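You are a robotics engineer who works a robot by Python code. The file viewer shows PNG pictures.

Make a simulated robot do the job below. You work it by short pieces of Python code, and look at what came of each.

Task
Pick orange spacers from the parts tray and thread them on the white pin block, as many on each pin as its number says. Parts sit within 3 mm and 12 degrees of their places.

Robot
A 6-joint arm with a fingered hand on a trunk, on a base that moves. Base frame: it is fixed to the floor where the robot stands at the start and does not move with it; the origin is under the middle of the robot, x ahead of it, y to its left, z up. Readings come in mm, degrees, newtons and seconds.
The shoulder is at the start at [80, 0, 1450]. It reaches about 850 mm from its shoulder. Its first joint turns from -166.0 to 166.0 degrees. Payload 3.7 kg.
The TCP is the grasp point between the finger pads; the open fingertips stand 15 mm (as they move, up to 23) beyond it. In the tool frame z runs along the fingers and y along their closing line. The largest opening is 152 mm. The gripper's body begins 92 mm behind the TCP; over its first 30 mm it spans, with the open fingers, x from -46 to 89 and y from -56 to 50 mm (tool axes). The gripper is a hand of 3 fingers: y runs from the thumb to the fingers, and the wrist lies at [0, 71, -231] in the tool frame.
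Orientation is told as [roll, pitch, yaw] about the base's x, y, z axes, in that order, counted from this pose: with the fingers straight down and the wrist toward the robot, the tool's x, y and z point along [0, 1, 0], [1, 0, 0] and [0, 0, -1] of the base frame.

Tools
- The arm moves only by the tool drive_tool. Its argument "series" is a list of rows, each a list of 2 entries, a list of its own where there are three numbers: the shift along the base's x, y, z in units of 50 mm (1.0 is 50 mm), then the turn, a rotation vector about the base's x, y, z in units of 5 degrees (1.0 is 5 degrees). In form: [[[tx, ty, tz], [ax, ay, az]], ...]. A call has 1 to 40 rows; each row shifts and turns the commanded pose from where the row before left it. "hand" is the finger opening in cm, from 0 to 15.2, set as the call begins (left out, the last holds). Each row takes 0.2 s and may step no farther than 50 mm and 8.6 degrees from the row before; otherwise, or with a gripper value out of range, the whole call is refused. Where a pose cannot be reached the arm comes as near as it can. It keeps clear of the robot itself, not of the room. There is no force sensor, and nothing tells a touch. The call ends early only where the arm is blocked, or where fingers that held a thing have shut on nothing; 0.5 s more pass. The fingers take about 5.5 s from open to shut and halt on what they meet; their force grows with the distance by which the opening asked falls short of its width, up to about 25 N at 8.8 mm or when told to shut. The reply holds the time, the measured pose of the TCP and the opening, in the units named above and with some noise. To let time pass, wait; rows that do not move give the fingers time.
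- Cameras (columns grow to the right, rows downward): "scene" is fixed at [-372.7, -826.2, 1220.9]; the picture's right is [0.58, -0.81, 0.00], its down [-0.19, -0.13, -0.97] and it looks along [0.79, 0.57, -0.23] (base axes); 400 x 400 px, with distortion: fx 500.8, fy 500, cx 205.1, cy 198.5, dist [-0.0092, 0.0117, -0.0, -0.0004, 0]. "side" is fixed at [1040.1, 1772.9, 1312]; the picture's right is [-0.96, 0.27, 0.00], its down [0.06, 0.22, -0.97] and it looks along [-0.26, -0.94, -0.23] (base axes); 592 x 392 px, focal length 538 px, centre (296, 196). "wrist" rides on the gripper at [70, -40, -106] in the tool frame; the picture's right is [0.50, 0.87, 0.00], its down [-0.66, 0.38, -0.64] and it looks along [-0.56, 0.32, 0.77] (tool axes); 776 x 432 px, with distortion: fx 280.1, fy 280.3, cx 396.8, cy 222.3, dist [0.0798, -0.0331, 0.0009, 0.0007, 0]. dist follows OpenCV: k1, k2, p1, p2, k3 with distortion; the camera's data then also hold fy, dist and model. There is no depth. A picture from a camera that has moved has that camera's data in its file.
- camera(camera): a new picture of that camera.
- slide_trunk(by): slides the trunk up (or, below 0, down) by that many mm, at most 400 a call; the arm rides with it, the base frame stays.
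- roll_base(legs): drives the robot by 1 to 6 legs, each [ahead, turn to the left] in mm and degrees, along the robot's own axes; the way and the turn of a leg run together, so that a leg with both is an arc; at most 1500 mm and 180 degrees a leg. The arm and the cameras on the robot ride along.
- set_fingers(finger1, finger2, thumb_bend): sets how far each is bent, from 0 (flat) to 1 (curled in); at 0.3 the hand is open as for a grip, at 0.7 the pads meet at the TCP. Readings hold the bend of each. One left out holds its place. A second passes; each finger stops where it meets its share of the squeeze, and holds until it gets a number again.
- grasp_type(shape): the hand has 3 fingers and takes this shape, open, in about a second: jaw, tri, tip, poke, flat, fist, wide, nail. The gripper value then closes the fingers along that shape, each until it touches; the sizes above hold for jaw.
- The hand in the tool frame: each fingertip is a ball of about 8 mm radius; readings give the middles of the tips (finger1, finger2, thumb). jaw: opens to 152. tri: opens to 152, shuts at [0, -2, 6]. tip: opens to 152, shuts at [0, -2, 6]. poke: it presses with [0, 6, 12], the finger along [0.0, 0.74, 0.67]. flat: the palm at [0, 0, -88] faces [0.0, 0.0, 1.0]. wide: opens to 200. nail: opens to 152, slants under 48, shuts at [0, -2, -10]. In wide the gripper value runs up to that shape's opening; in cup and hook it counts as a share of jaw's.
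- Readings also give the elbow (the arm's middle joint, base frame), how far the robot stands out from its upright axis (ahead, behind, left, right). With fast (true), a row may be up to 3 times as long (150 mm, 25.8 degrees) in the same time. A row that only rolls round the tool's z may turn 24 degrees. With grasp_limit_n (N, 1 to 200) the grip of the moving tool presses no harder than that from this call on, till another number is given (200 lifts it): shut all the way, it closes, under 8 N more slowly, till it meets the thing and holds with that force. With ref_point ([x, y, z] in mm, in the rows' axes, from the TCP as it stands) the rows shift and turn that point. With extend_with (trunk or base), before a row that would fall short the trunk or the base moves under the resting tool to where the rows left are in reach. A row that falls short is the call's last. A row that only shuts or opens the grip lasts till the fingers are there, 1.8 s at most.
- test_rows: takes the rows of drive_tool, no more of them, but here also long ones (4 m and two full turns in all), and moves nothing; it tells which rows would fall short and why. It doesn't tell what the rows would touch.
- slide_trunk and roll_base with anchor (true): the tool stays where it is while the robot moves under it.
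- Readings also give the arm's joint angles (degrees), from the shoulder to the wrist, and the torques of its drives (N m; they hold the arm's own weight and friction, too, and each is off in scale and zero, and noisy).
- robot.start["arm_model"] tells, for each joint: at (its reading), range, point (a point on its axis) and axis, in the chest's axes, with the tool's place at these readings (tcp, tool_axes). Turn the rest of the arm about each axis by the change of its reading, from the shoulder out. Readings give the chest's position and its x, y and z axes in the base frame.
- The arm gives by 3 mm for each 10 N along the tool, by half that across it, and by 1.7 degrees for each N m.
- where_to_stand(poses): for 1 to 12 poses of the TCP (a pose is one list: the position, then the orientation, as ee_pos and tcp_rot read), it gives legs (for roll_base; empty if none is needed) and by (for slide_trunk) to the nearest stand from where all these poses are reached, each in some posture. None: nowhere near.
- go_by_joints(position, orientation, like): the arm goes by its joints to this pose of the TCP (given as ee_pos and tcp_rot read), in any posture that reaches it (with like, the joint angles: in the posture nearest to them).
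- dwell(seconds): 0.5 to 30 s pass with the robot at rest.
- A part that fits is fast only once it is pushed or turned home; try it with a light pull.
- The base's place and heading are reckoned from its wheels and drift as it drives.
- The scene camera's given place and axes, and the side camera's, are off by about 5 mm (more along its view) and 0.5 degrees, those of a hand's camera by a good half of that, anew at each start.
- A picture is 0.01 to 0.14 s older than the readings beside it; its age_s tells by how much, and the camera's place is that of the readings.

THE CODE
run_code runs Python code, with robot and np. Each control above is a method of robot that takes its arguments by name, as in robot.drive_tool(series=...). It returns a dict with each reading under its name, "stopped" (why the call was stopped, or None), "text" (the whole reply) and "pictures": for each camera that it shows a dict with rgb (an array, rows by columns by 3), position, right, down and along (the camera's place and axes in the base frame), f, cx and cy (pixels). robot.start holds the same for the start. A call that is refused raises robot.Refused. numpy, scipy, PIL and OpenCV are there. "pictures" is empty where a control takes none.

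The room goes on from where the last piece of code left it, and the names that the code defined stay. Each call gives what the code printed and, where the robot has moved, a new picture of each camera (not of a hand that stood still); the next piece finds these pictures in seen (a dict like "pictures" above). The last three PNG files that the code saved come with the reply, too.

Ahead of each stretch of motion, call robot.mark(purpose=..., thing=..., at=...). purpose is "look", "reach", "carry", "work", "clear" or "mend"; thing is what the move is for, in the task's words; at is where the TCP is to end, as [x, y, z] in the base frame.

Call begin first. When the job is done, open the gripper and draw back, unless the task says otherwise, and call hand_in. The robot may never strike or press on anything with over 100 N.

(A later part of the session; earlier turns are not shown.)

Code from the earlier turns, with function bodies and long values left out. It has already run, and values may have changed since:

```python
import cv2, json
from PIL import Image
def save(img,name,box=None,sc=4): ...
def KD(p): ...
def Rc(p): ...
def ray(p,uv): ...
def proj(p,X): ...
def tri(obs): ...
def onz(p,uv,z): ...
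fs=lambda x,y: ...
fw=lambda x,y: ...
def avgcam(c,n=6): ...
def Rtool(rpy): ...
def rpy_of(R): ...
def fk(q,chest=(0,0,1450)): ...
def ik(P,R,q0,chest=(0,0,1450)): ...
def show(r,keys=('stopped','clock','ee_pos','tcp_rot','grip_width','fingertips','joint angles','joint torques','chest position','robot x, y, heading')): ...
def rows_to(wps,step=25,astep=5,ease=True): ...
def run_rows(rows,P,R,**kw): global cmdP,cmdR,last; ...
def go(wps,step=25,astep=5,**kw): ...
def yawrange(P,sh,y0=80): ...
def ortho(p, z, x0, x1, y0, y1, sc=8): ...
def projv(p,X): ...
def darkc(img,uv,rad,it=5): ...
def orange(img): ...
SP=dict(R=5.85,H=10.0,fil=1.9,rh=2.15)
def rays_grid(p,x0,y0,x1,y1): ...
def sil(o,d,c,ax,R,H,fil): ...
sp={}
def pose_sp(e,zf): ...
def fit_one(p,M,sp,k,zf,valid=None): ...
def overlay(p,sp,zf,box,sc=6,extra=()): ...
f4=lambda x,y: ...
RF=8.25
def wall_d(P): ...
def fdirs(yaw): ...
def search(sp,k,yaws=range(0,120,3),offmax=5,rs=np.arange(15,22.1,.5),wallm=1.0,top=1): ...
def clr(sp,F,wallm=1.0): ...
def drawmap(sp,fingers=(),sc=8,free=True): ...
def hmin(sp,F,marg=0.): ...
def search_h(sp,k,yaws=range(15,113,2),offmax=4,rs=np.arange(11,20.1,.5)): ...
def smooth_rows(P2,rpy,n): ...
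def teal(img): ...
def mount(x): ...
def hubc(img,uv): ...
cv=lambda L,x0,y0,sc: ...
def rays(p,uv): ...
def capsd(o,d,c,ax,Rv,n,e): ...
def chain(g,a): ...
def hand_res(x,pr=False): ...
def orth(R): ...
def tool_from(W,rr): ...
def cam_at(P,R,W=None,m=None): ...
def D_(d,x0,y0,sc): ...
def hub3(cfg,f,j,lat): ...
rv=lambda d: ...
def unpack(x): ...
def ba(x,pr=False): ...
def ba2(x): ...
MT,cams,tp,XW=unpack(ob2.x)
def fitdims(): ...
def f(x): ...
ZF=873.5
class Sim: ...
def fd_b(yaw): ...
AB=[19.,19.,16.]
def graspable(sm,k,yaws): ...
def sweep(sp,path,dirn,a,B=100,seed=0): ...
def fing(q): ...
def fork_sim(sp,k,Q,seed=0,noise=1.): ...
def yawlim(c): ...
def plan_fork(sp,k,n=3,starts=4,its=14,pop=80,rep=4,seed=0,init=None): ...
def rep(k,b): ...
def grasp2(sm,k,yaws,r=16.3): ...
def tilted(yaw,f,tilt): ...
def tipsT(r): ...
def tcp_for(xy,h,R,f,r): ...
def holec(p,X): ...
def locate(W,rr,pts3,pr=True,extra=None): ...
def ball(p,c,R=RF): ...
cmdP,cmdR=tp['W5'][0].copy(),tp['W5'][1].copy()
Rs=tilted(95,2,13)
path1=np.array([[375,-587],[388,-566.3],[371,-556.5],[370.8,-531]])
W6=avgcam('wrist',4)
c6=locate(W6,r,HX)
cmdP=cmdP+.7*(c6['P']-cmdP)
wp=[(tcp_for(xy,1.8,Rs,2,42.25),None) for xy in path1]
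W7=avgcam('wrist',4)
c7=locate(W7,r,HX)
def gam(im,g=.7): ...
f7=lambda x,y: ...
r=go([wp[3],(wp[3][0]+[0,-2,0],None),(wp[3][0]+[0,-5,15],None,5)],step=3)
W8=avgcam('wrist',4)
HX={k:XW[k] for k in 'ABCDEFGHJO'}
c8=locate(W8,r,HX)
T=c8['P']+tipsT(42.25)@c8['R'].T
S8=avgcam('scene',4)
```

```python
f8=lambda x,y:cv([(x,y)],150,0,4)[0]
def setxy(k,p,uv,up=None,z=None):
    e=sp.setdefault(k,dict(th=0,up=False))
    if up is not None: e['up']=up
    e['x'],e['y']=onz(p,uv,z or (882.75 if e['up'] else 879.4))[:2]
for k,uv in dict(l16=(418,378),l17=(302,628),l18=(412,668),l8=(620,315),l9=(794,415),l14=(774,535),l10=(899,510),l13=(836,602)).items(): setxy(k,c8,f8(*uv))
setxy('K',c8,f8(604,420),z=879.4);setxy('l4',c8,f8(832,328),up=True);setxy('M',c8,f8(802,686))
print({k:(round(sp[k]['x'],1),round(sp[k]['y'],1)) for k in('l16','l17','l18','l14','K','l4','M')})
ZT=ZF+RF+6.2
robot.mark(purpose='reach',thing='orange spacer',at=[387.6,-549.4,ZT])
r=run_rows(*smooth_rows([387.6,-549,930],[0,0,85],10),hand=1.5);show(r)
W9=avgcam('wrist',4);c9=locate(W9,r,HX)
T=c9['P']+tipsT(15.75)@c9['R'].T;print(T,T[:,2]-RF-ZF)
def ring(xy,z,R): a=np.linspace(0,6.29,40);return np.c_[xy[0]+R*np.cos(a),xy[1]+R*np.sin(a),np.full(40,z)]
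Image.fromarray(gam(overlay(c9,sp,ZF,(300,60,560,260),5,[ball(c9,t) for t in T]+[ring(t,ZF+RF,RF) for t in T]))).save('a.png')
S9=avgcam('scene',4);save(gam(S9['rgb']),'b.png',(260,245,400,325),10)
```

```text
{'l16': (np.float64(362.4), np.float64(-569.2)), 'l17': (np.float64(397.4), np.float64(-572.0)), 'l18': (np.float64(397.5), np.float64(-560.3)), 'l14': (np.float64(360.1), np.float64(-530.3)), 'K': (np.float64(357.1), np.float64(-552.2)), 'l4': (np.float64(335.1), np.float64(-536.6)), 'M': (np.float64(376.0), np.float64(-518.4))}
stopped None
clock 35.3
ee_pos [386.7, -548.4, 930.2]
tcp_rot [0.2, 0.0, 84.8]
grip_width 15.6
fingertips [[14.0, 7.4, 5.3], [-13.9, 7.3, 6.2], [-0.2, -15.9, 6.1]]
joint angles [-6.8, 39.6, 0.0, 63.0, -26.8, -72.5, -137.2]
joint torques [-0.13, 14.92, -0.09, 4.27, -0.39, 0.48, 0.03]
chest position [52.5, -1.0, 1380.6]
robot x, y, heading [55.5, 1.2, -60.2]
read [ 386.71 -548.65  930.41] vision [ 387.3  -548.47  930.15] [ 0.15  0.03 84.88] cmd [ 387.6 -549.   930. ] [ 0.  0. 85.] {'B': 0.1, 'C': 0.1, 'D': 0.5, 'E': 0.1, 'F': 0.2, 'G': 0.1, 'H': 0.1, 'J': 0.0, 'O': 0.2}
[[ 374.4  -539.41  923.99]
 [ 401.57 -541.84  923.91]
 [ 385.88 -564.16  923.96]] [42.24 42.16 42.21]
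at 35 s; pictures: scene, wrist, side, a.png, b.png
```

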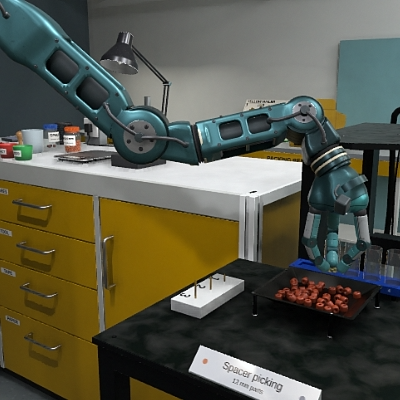

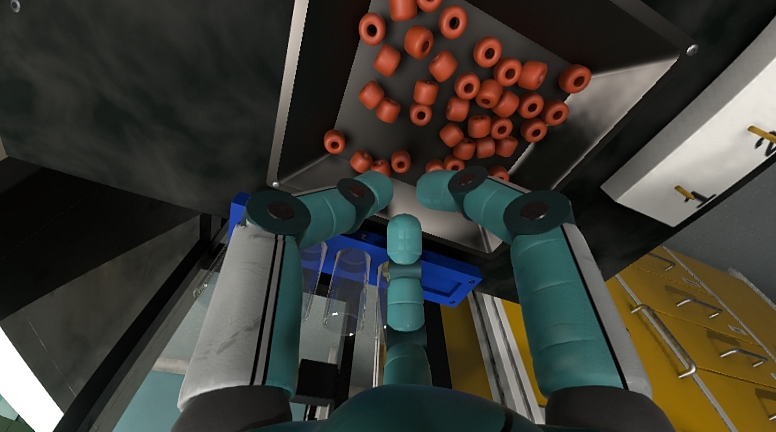

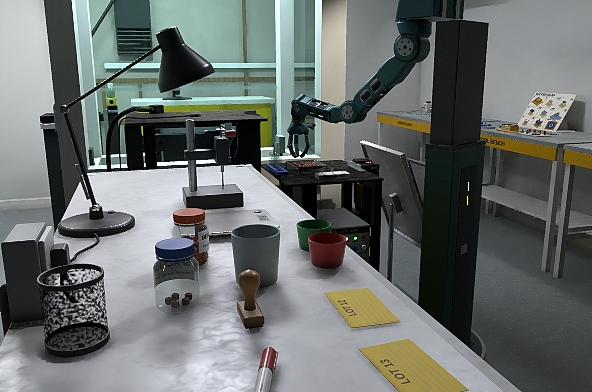

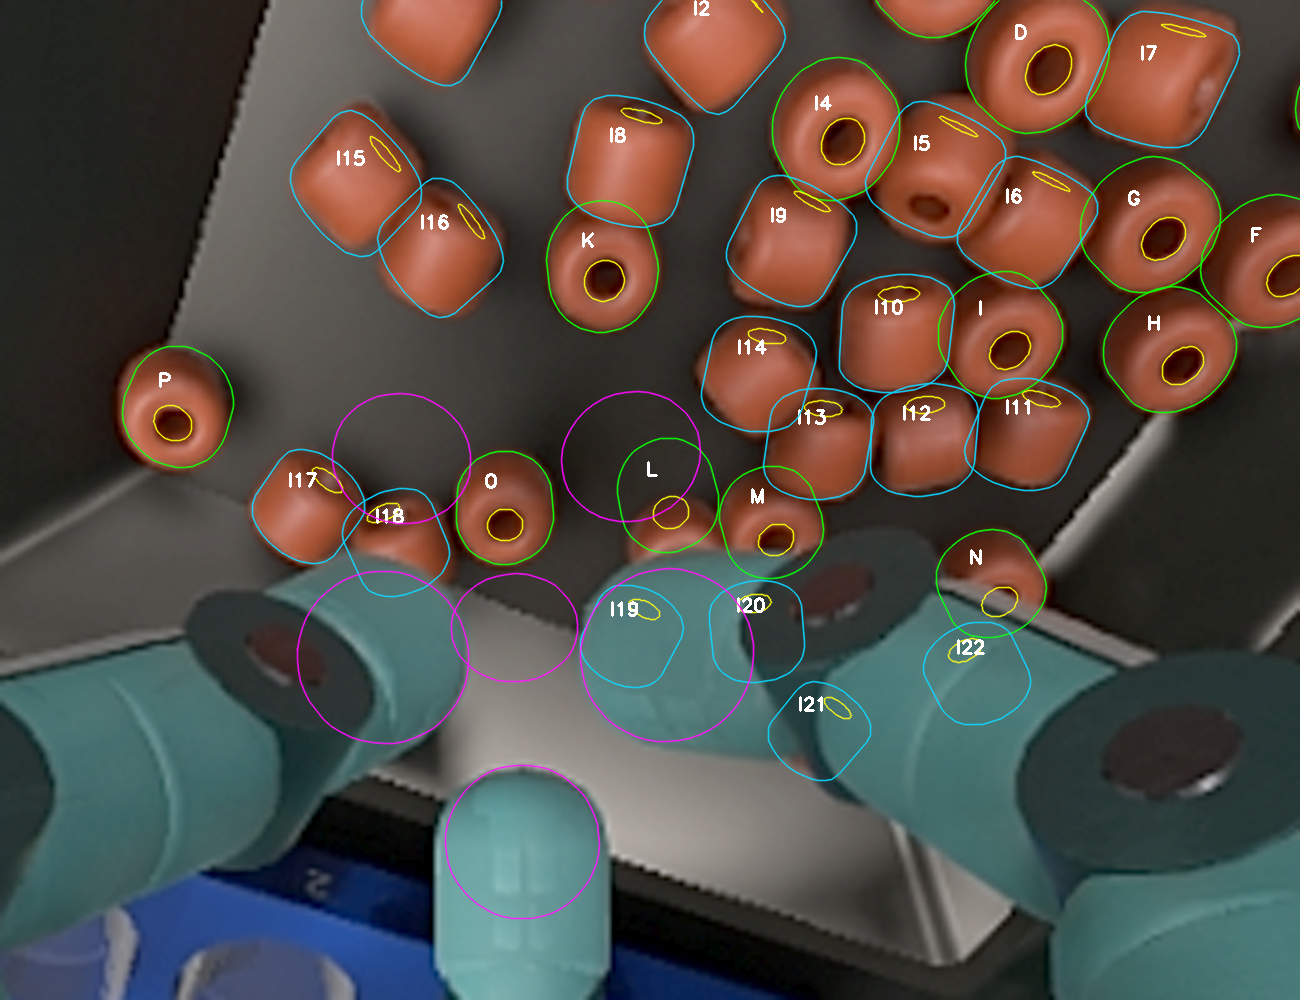

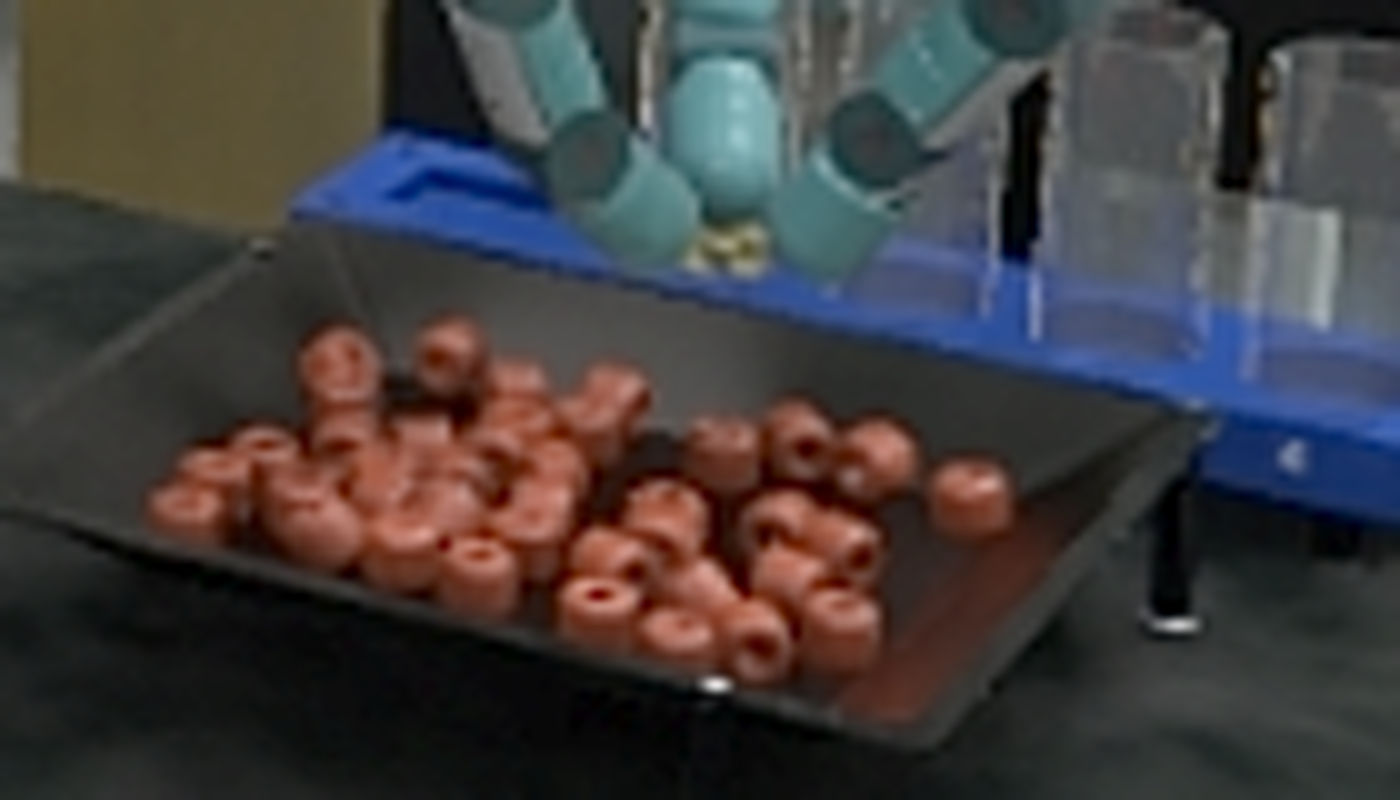

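```python
f9=lambda x,y:cv([(x,y)],300,60,5)[0]
setxy('L',c9,f9(676,548),z=878.5);setxy('l18',c9,f9(402,545));print(sp['L'],sp['l18'])
def best_land(sp,k,r,yaws,om=2.):
    c=np.array([sp[k]['x'],sp[k]['y']]);g=np.arange(-om,om+.01,.25)
    q=np.array([(c[0]+a,c[1]+b,y,r) for a in g for b in g for y in yaws]);sm=Sim(sp,len(q),0,0.,0);cl=sm.clear(q[:,:2],q[:,2],q[:,3],AB,b=14.2,wm=2.3);j=cl.argmax();return q[j],cl[j]
q,cl=best_land(sp,'O',15.8,range(66,96));print(q,cl)
cmdP=cmdP+.7*(c9['P']-cmdP)
r=run_rows(*smooth_rows([q[0],q[1],ZT+8],[0,0,q[2]],8));show(r)
W10=avgcam('wrist',4);c10=locate(W10,r,{**HX,'P':XW['P']})
def view(c,r_,box=(300,120,510,290),sc=6,name='a.png'):
    T=c['P']+tipsT(r_)@c['R'].T;print('tips',T[:,:2].round(1).tolist(),T[:,2]-RF-ZF)
    Image.fromarray(gam(overlay(c,sp,ZF,box,sc,[ball(c,t) for t in T]))).save(name)
view(c10,15.8)
```

```text
{'x': np.float64(384.02460839101155), 'y': np.float64(-527.2999095775425), 'up': True, 'th': 0} {'x': np.float64(397.5275620627357), 'y': np.float64(-559.3932515777686), 'up': False, 'th': np.float64(0.7616938461572914)}
[ 386.91 -550.13   74.     15.8 ] -0.3958188225522474
stopped None
clock 37.2
ee_pos [387.9, -549.1, 894.4]
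tcp_rot [0.1, -0.2, 74.3]
grip_width 15.6
fingertips [[14.0, 7.4, 5.3], [-13.9, 7.3, 6.2], [-0.2, -15.9, 6.1]]
joint angles [-7.6, 42.5, 0.0, 50.0, -33.2, -69.5, -121.6]
joint torques [-0.29, 14.7, 0.07, 4.29, -0.56, 0.34, 0.08]
chest position [52.5, -1.1, 1380.6]
robot x, y, heading [55.5, 1.2, -60.2]
read [ 387.8  -549.24  895.23] vision [ 387.45 -550.4   896.46] [ 0.17 -0.23 74.27] cmd [ 386.91 -550.13  895.95] [ 0.  0. 74.] {'B': 0.1, 'C': 0.2, 'D': 0.1, 'E': 0.1, 'F': 0.0, 'G': 0.0, 'H': 0.1, 'J': 0.2, 'O': 0.3}
tips [[376.4, -539.1], [402.8, -546.5], [383.2, -565.6]] [8.58 8.5  8.45]
at 37 s; pictures: scene, wrist, side, a.png
```

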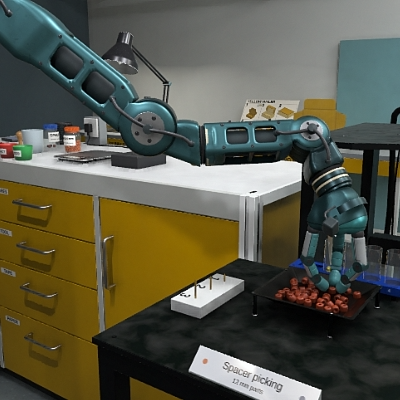

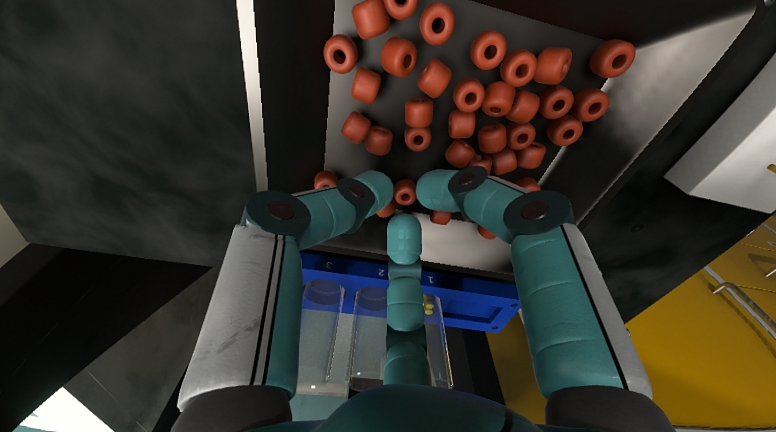

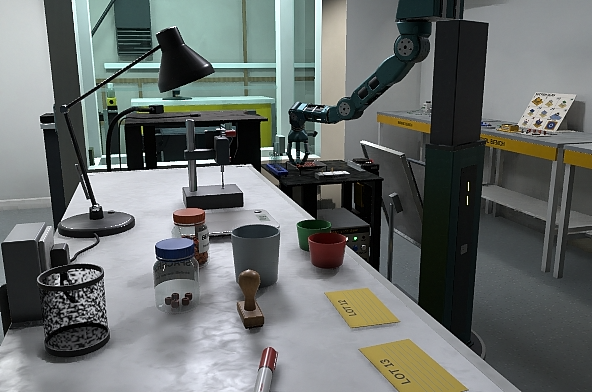

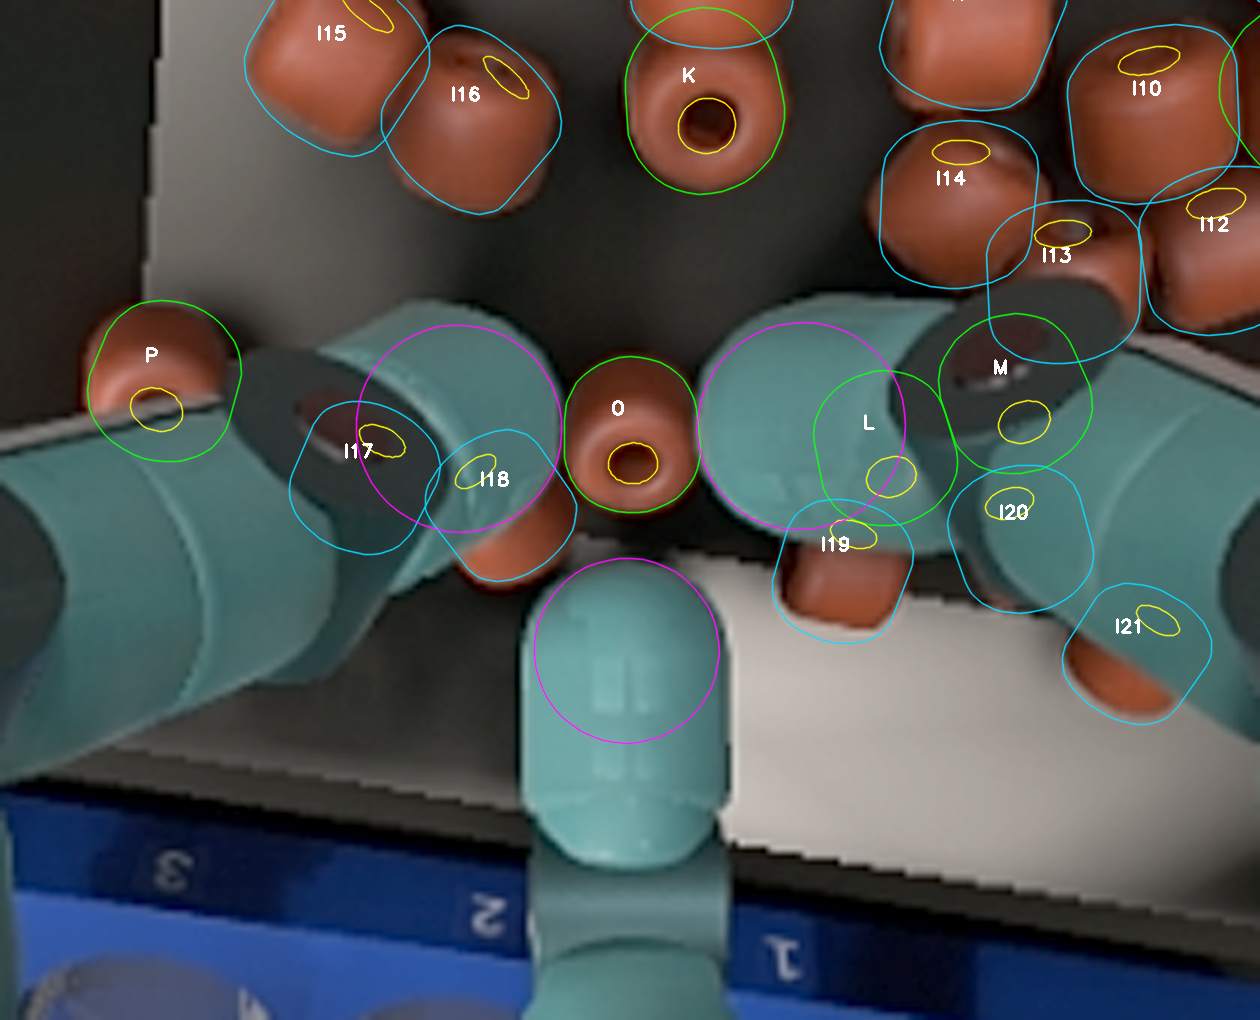

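```python
cmdP=cmdP+.7*(c10['P']-cmdP)
r=go([([386.8,-550.1,ZT+.3],None)],step=2);show(r)
W11=avgcam('wrist',4);HX={k:XW[k] for k in 'ABCDEFGHJ'};c11=locate(W11,r,HX)
view(c11,15.8)
def fshift(Wa,Wb):
    out=[]
    for (x0,y0,x1,y1) in((440,172,480,205),(392,222,418,275),(335,182,378,212)):
        a=Wa['rgb'][y0:y1,x0:x1,1].astype(np.float32);b=Wb['rgb'][...,1].astype(np.float32)
        M=np.array([[1,0,x0],[0,1,y0]],np.float32)
        try: _,M=cv2.findTransformECC(a,b,M,cv2.MOTION_TRANSLATION,(3,100,1e-5),None,1)
        except Exception: M[:]=np.nan
        out.append(M[:,2]-[x0,y0])
    return np.array(out).round(2).tolist()
print('finger shift px (f1,f2,thumb)',fshift(W10,W11))
```

```text
stopped None
clock 38.4
ee_pos [386.5, -550.9, 889.3]
tcp_rot [0.1, -0.1, 74.3]
grip_width 15.7
fingertips [[14.0, 7.4, 5.3], [-13.0, 8.0, 6.0], [-0.2, -15.9, 6.1]]
joint angles [-7.5, 42.7, 0.0, 48.0, -33.6, -67.9, -120.5]
joint torques [-0.31, 14.02, -0.01, 3.94, -0.29, 0.19, 0.05]
chest position [52.1, -0.7, 1380.6]
robot x, y, heading [55.5, 1.2, -60.3]
read [ 387.13 -550.33  888.68] vision [ 386.86 -551.08  889.68] [ 0.1  -0.12 74.28] cmd [ 386.8  -550.1   888.25] [ 0.  0. 74.] {'B': 0.0, 'C': 0.2, 'D': 0.4, 'E': 0.2, 'F': 0.3, 'G': 0.0, 'H': 0.1, 'J': 0.1}
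tips [[375.8, -539.8], [402.2, -547.2], [382.6, -566.3]] [1.77 1.72 1.69]
finger shift px (f1,f2,thumb) [[-0.07, 0.01], [0.11, -0.26], [0.12, 0.16]]
at 38 s; pictures: scene, wrist, side, a.png
```

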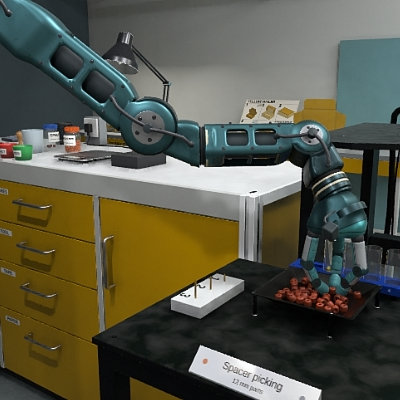

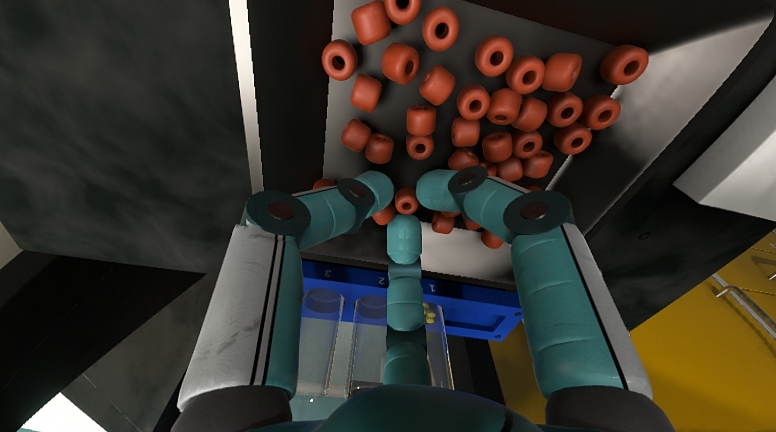

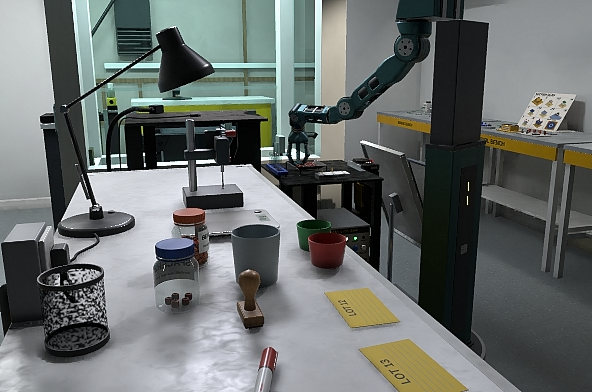

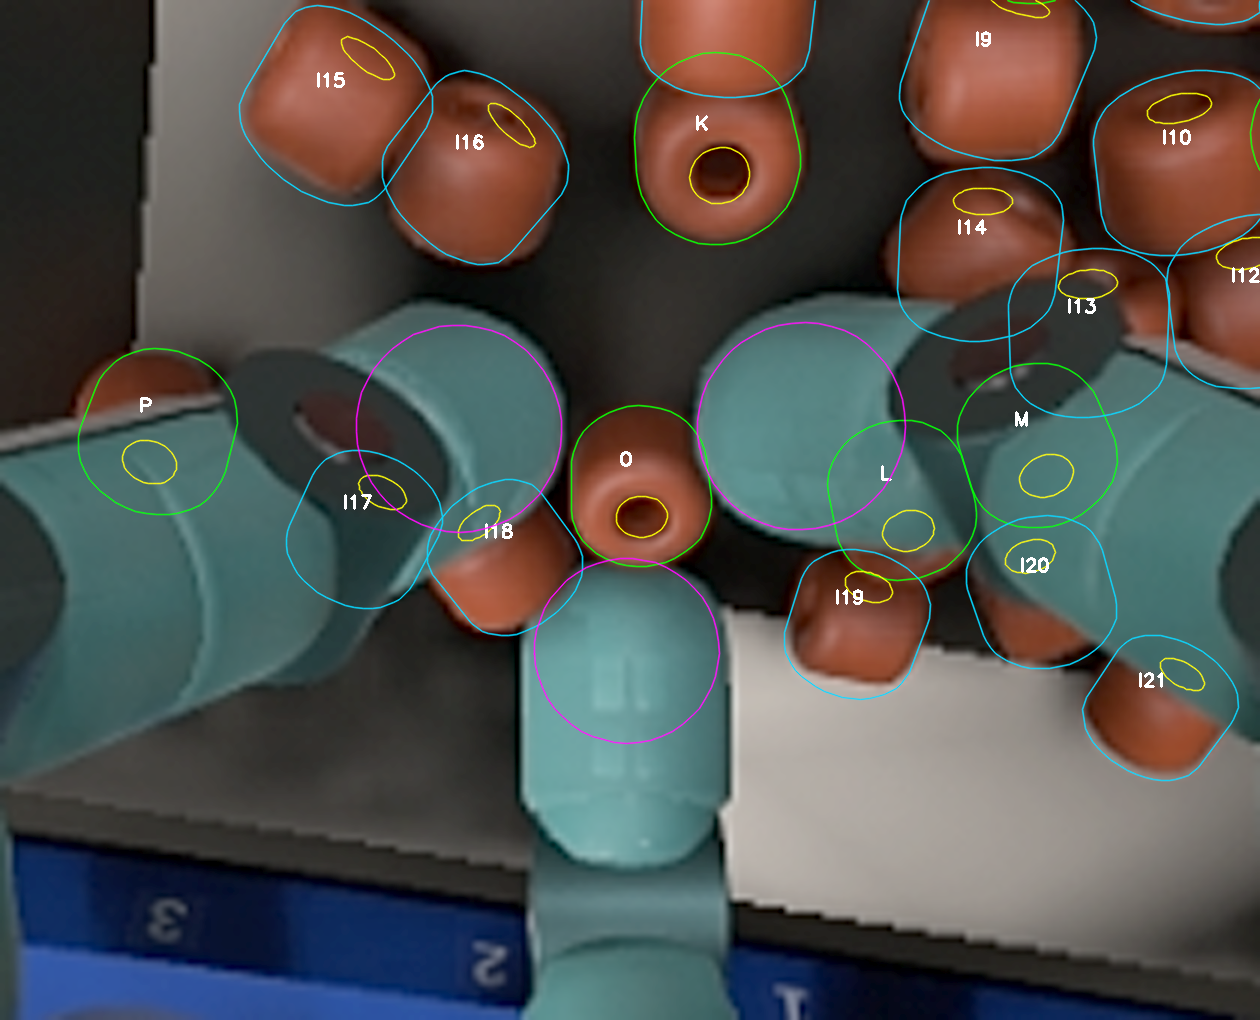

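```python
r=run_rows([[[0,.5/50,0],[0,0,0]],[[0,0,0],[0,0,0]],[[0,0,0],[0,0,0]]],cmdP+[0,.5,0],cmdR,hand=0,grasp_limit_n=5);show(r)
W12=avgcam('wrist',4);c12=locate(W12,r,HX)
view(c12,14.2);print(fshift(W10,W12))
```

```text
stopped None
clock 39.6
ee_pos [386.4, -550.2, 889.7]
tcp_rot [0.1, -0.1, 74.3]
grip_width 9.2
fingertips [[10.2, 5.1, 6.2], [-9.5, 6.6, 6.3], [-0.5, -12.0, 5.5]]
joint angles [-7.5, 42.5, 0.0, 48.3, -33.6, -68.1, -120.7]
joint torques [-0.51, 12.88, -0.05, 3.46, -0.2, 0.17, 0.06]
chest position [52.1, -0.6, 1380.6]
robot x, y, heading [55.5, 1.2, -60.2]
read [ 386.23 -549.37  890.  ] vision [ 386.27 -550.46  889.49] [ 0.1  -0.09 74.26] cmd [ 386.8  -549.6   888.25] [ 0.  0. 74.] {'B': 0.0, 'C': 0.2, 'D': 0.4, 'E': 0.0, 'F': 0.2, 'G': 0.1, 'H': 0.1, 'J': 0.0}
tips [[376.4, -540.3], [400.0, -547.0], [382.4, -564.1]] [1.58 1.53 1.52]
[[-8.03, 3.7], [0.09, -4.74], [8.07, 3.79]]
at 40 s; pictures: scene, wrist, side, a.png
```

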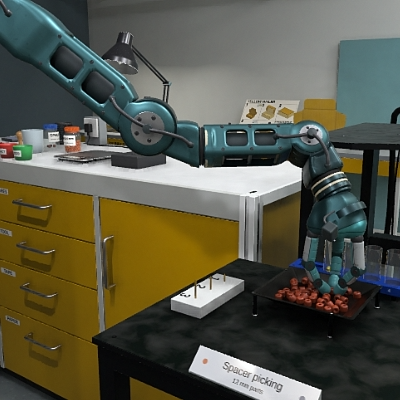

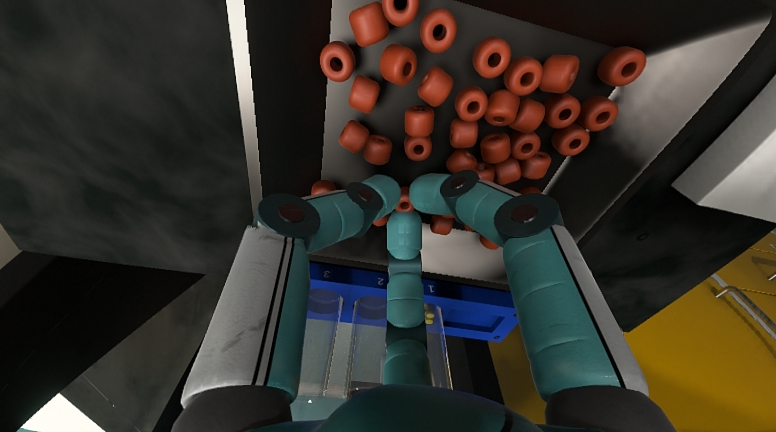

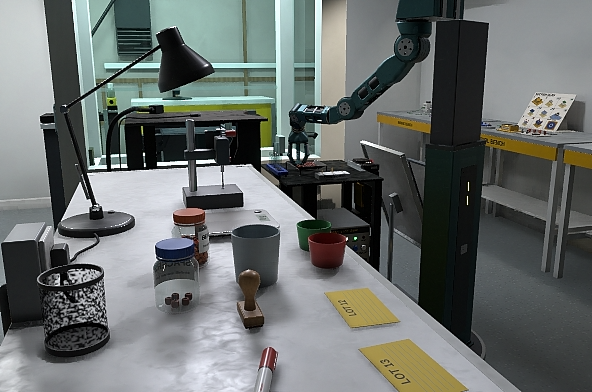

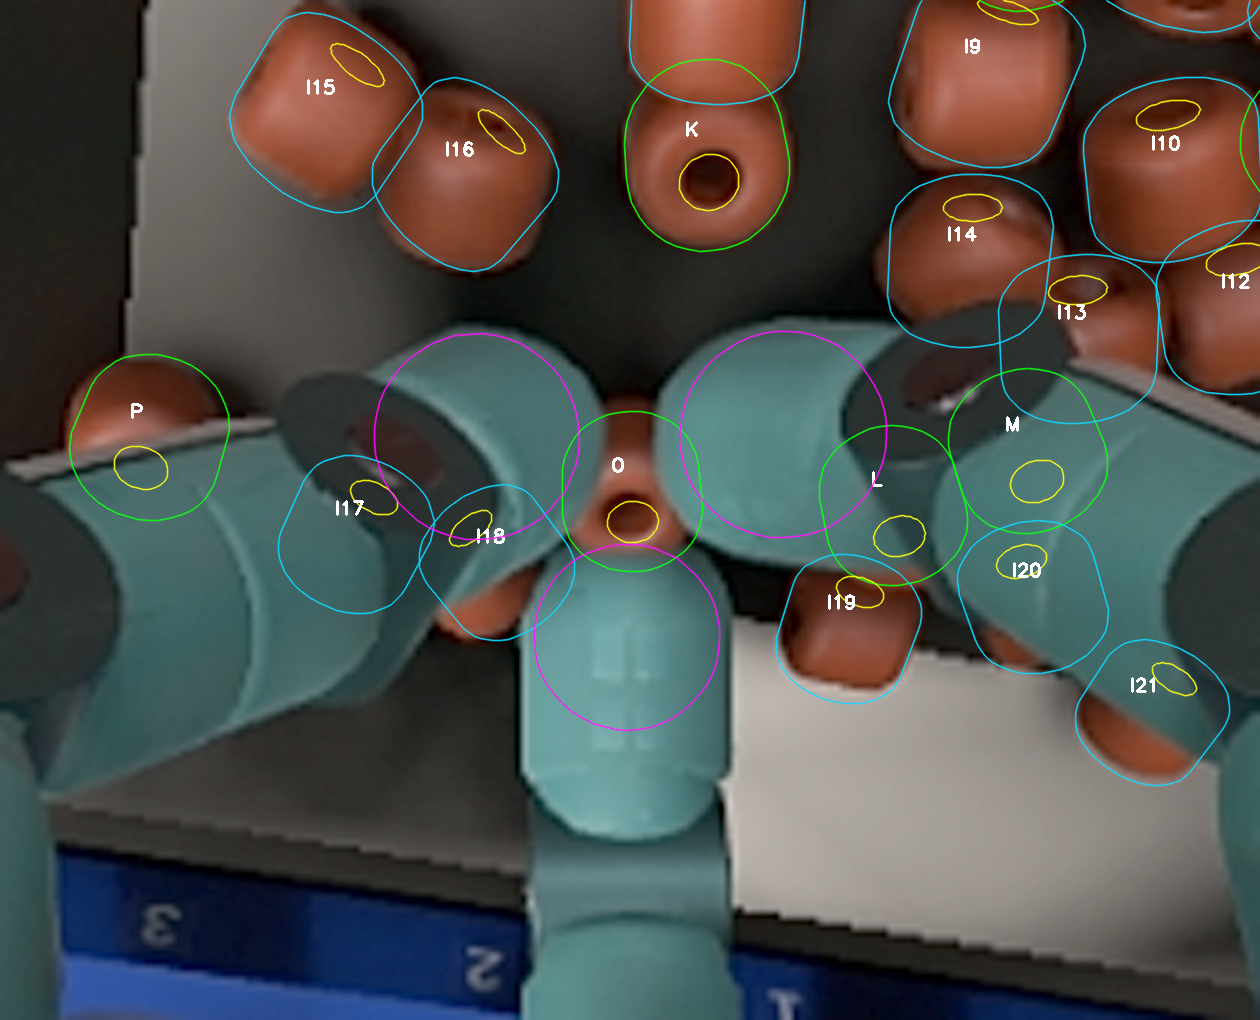

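```python
robot.mark(purpose='carry',thing='orange spacer',at=[333.3,-369.4,893])
r=go([(cmdP+[0,0,8],None,4),(cmdP+[0,0,40],None,8)]);show(r)
W13=avgcam('wrist',4);c13=locate(W13,r,HX)
view(c13,11.6,(300,60,560,260),5);print(fshift(W12,W13))
Image.fromarray(np.hstack([cv2.resize(gam(W['rgb'])[170:230,380:430],None,fx=12,fy=12,interpolation=cv2.INTER_CUBIC) for W in(W12,W13)])).save('c.png')
S13=avgcam('scene',4);save(gam(S13['rgb']),'b.png',(260,245,400,325),10)
```

```text
STOPPED clock: 41.3
ee_pos: [385.4, -549.7, 929.1]
tcp_rot: [0.2, -0.2, 74.3]
grip_width: 0.0
shape: tip
bend: [0.69, 0.69, 0.7]
fingertips: [[7.5, 4.0, 7.1], [-6.2, 3.9, 6.7], [0.6, -8.3, 7.7]]
joint angles: [-7.5, 41.9, 0.0, 58.0, -31.9, -75.8, -125.8]
joint torques: [-0.16, 14.61, -0.03, 4.58, -0.4, 0.37, 0.03]
elbow: [244.9, -270.9, 1147.8]
joints allow a turn about the tool's z of: [40.0, -40.0]
trunk travel left (down, up): [-739.0, 101.0]
robot x, y, heading: [55.5, 1.2, -60.2]
stands out: [696.0, 268.0, 304.0, 304.0]
chest position: [52.5, -1.1, 1380.6]
chest axes: [[0.4947, -0.8691, -0.0001], [0.8691, 0.4947, 0.0], [0.0001, -0.0001, 1.0]]
stopped in row 6: the held thing left the tool; the commanded pose is now the measured one
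stopped stopped in row 6: the held thing left the tool; the commanded pose is now the measured one
clock 41.3
ee_pos [385.4, -549.7, 929.1]
tcp_rot [0.2, -0.2, 74.3]
grip_width 0.0
fingertips [[7.5, 4.0, 7.1], [-6.2, 3.9, 6.7], [0.6, -8.3, 7.7]]
joint angles [-7.5, 41.9, 0.0, 58.0, -31.9, -75.8, -125.8]
joint torques [-0.16, 14.61, -0.03, 4.58, -0.4, 0.37, 0.03]
chest position [52.5, -1.1, 1380.6]
robot x, y, heading [55.5, 1.2, -60.2]
read [ 385.55 -549.7   928.99] vision [ 386.   -549.84  928.35] [ 0.14 -0.2  74.27] cmd [ 385.4 -549.7  929.1] [ 0.2 -0.2 74.3] {'C': 0.2, 'D': 0.4, 'E': 0.1, 'F': 0.2, 'G': 0.0, 'H': 0.0, 'J': 0.1}
tips [[377.9, -541.5], [397.2, -547.0], [382.8, -561.0]] [40.44 40.4  40.36]
[[-9.77, 4.2], [0.19, -5.88], [9.8, 3.13]]
at 41 s; pictures: scene, wrist, side, a.png, c.png, b.png
```

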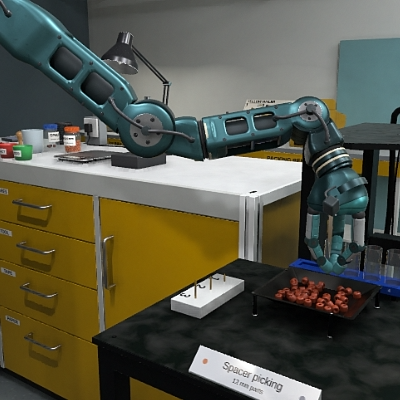

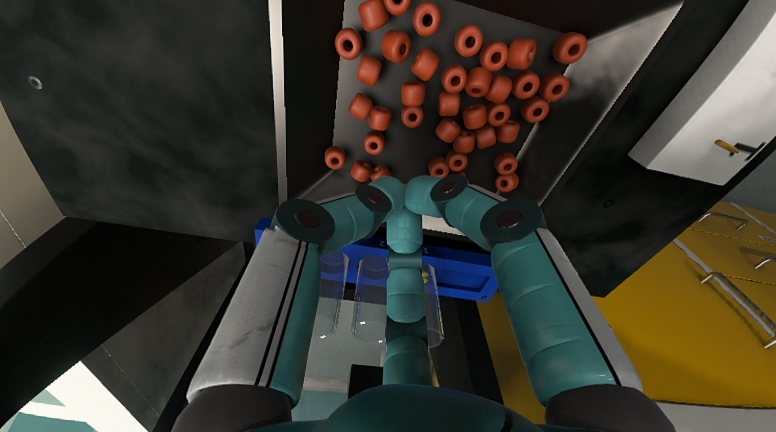

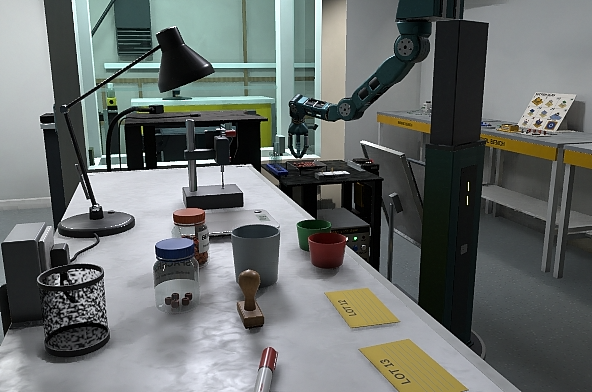

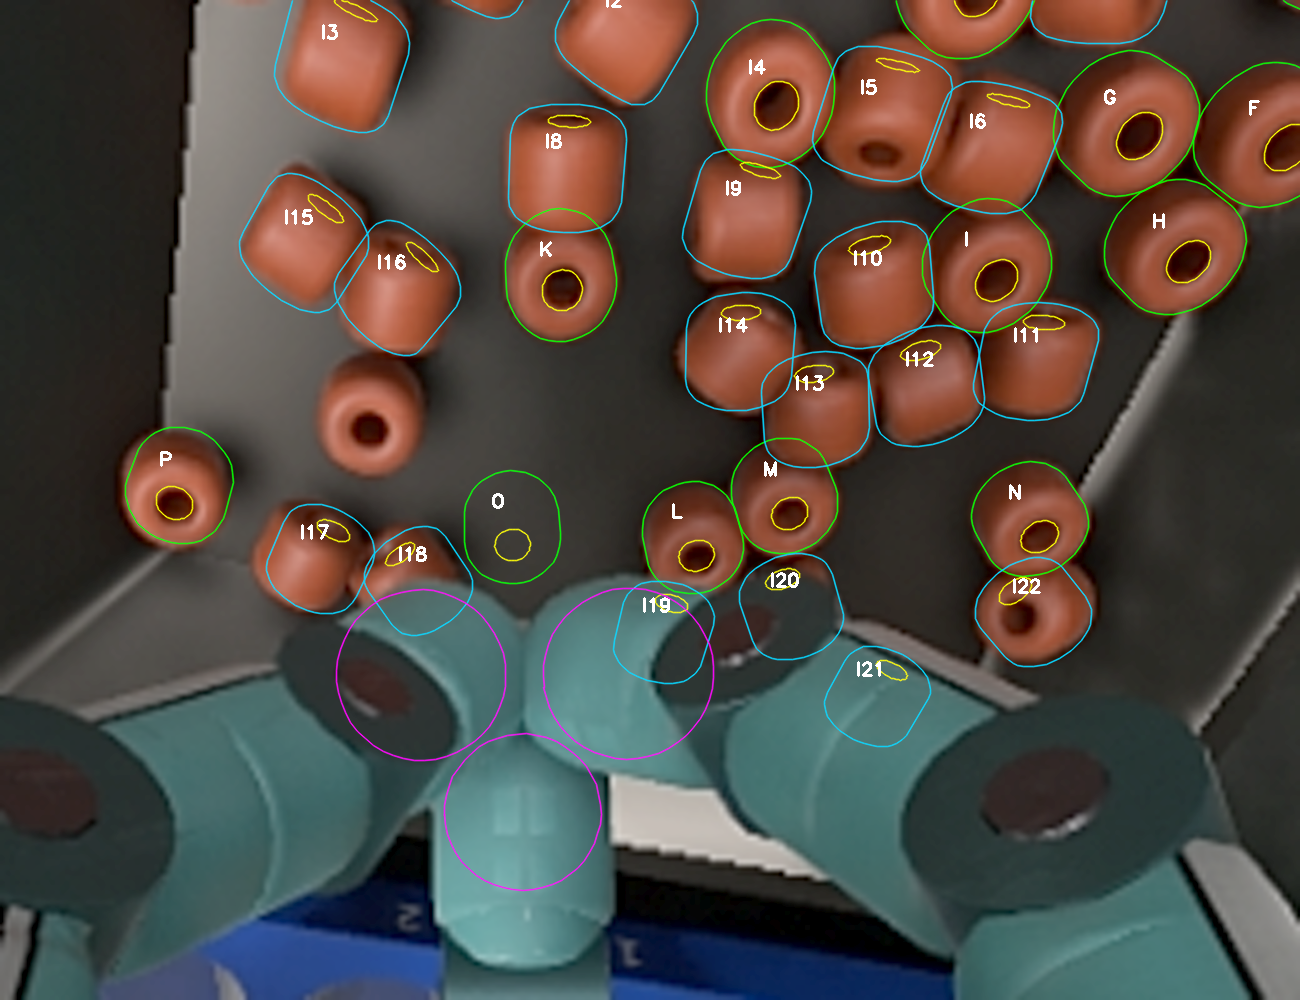

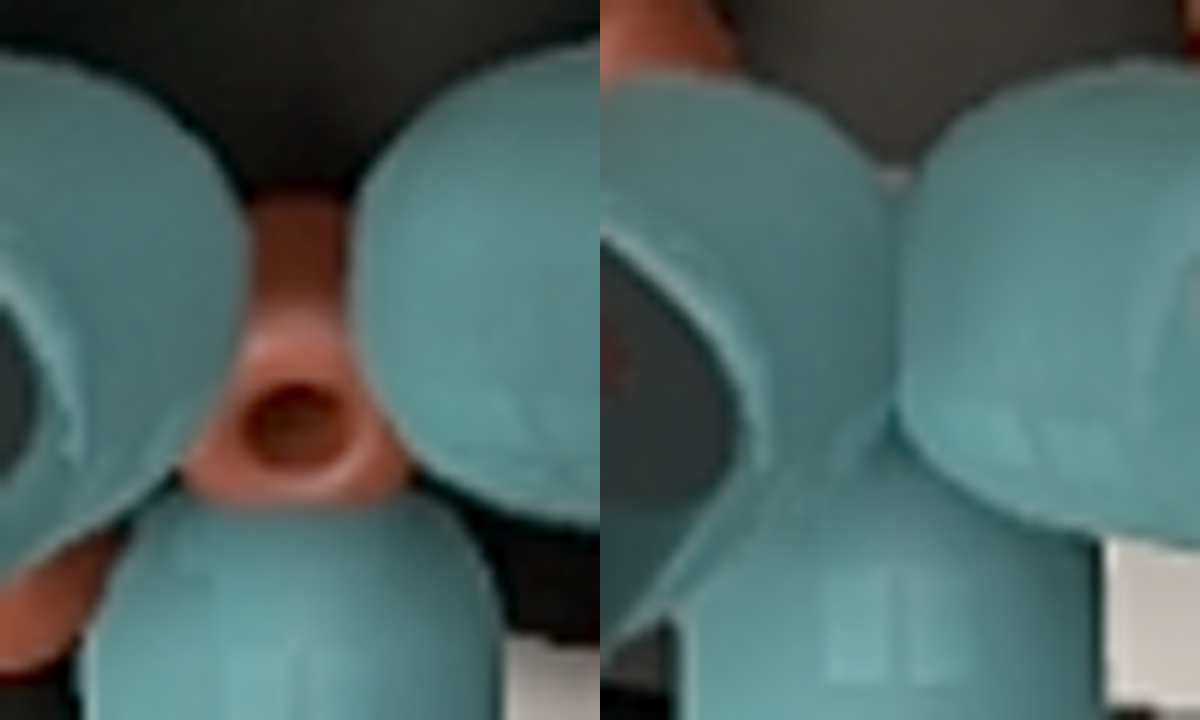

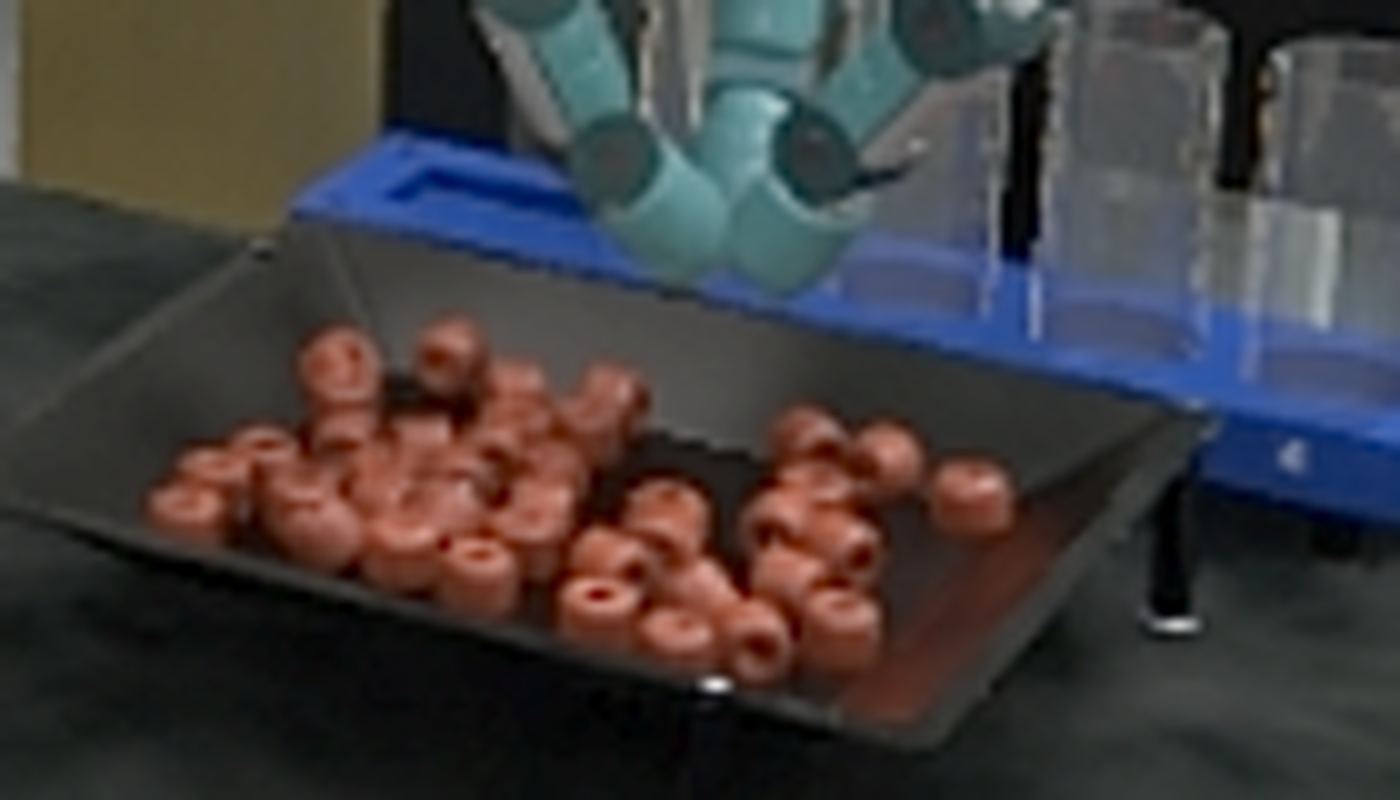

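```python
f13=lambda x,y:cv([(x,y)],300,60,5)[0]
setxy('O',c13,darkc(W13['rgb'],f13(370,429),6));setxy('l17',c13,f13(308,556));setxy('l18',c13,f13(408,578));setxy('L',c13,f13(696,555))
ZF=874.6;ZT=889.5;SP.update(R=5.95,fil=1.95)
ZH=882.73
def overlay(p,sp,zf,box,sc=6,extra=()):
    im=cv2.resize(p['rgb'][box[1]:box[3],box[0]:box[2]],None,fx=sc,fy=sc,interpolation=cv2.INTER_CUBIC).copy()
    T=lambda X:((projv(p,X)-box[:2]+.5)*sc-.5)
    for k,e in sp.items():
        c=np.array([e['x'],e['y'],879.6])
        if e['up']:
            P=np.concatenate([ring(c,878.9+sg*(3.05+1.95*np.sin(b)),4+1.95*np.cos(b)) for sg in(1,-1) for b in np.linspace(0,1.57,5)])
            cv2.polylines(im,[T(ring(c,ZH,2.15)).round().astype(np.int32)],True,(255,255,0),1,cv2.LINE_AA)
        else: P=ball(p,c,6.2)
        cv2.polylines(im,[cv2.convexHull(T(P).round().astype(np.int32))],True,(0,255,0) if e['up'] else (0,200,255),1,cv2.LINE_AA)
        cv2.putText(im,k,tuple(int(t) for t in T(c)[0]+[-20,-20]),0,.6,(255,255,255),2)
    for P in extra: cv2.polylines(im,[T(np.array(P)).round().astype(np.int32)],True,(255,0,255),1,cv2.LINE_AA)
    return im
print(sp['O'],sp['L'])
plans={};ims=[]
for k in 'OKL':
    b=plan_fork(sp,k,starts=4,its=14);rep(k,b);plans[k]=b;F=fing(b[1])[0];ims.append(drawmap(sp,[(F[0],(0,255,255)),(F[-1],(255,0,255))],4))
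ims.append(drawmap(sp,[],4))
Image.fromarray(np.vstack([np.hstack(ims[:2]),np.hstack(ims[2:])])).save('a.png')
Image.fromarray(np.hstack([cv2.resize(gam(W['rgb'],.6)[175:225,385:425],None,fx=16,fy=16,interpolation=cv2.INTER_CUBIC) for W in(W11,W12)])).save('c.png')
for W in(W11,W12):
    uv=darkc(W['rgb'],(405.5,205.5),5.5);o_,d=ray(MT,uv);t=-(o_[:2]@d[:2])/(d[:2]@d[:2]);print(uv,o_+t*d)
```

```text
{'x': np.float64(377.57122094207824), 'y': np.float64(-569.4019163289101), 'up': True, 'th': 0} {'x': np.float64(384.0690843204193), 'y': np.float64(-527.264640255016), 'up': True, 'th': 0}
O score -7.8 ok 1.00 land -2.1 jam 0.4 oth 16.9 mv 51 wl 9.0 [[369.2, -572.2, 107.6, 20.4], [373.4, -562.9, 96.8, 20.4], [381.6, -562.6, 105.3, 14.7]]
K score -11.7 ok 0.96 land -3.0 jam 0.6 oth 14.0 mv 125 wl 9.0 [[387.0, -544.4, 83.3, 14.5], [375.9, -545.7, 78.2, 14.5], [357.7, -554.2, 82.0, 18.4]]
L score -10.0 ok 0.98 land -2.6 jam 0.7 oth 14.1 mv 59 wl 3.5 [[385.4, -520.4, 71.8, 19.4], [381.2, -529.5, 74.5, 19.4], [386.5, -522.9, 76.8, 14.4]]
[406.05 205.68] [0.46 0.71 4.84]
[403.62 204.75] [-0.18 -0.28  5.71]
at 41 s; pictures: a.png, c.png
```

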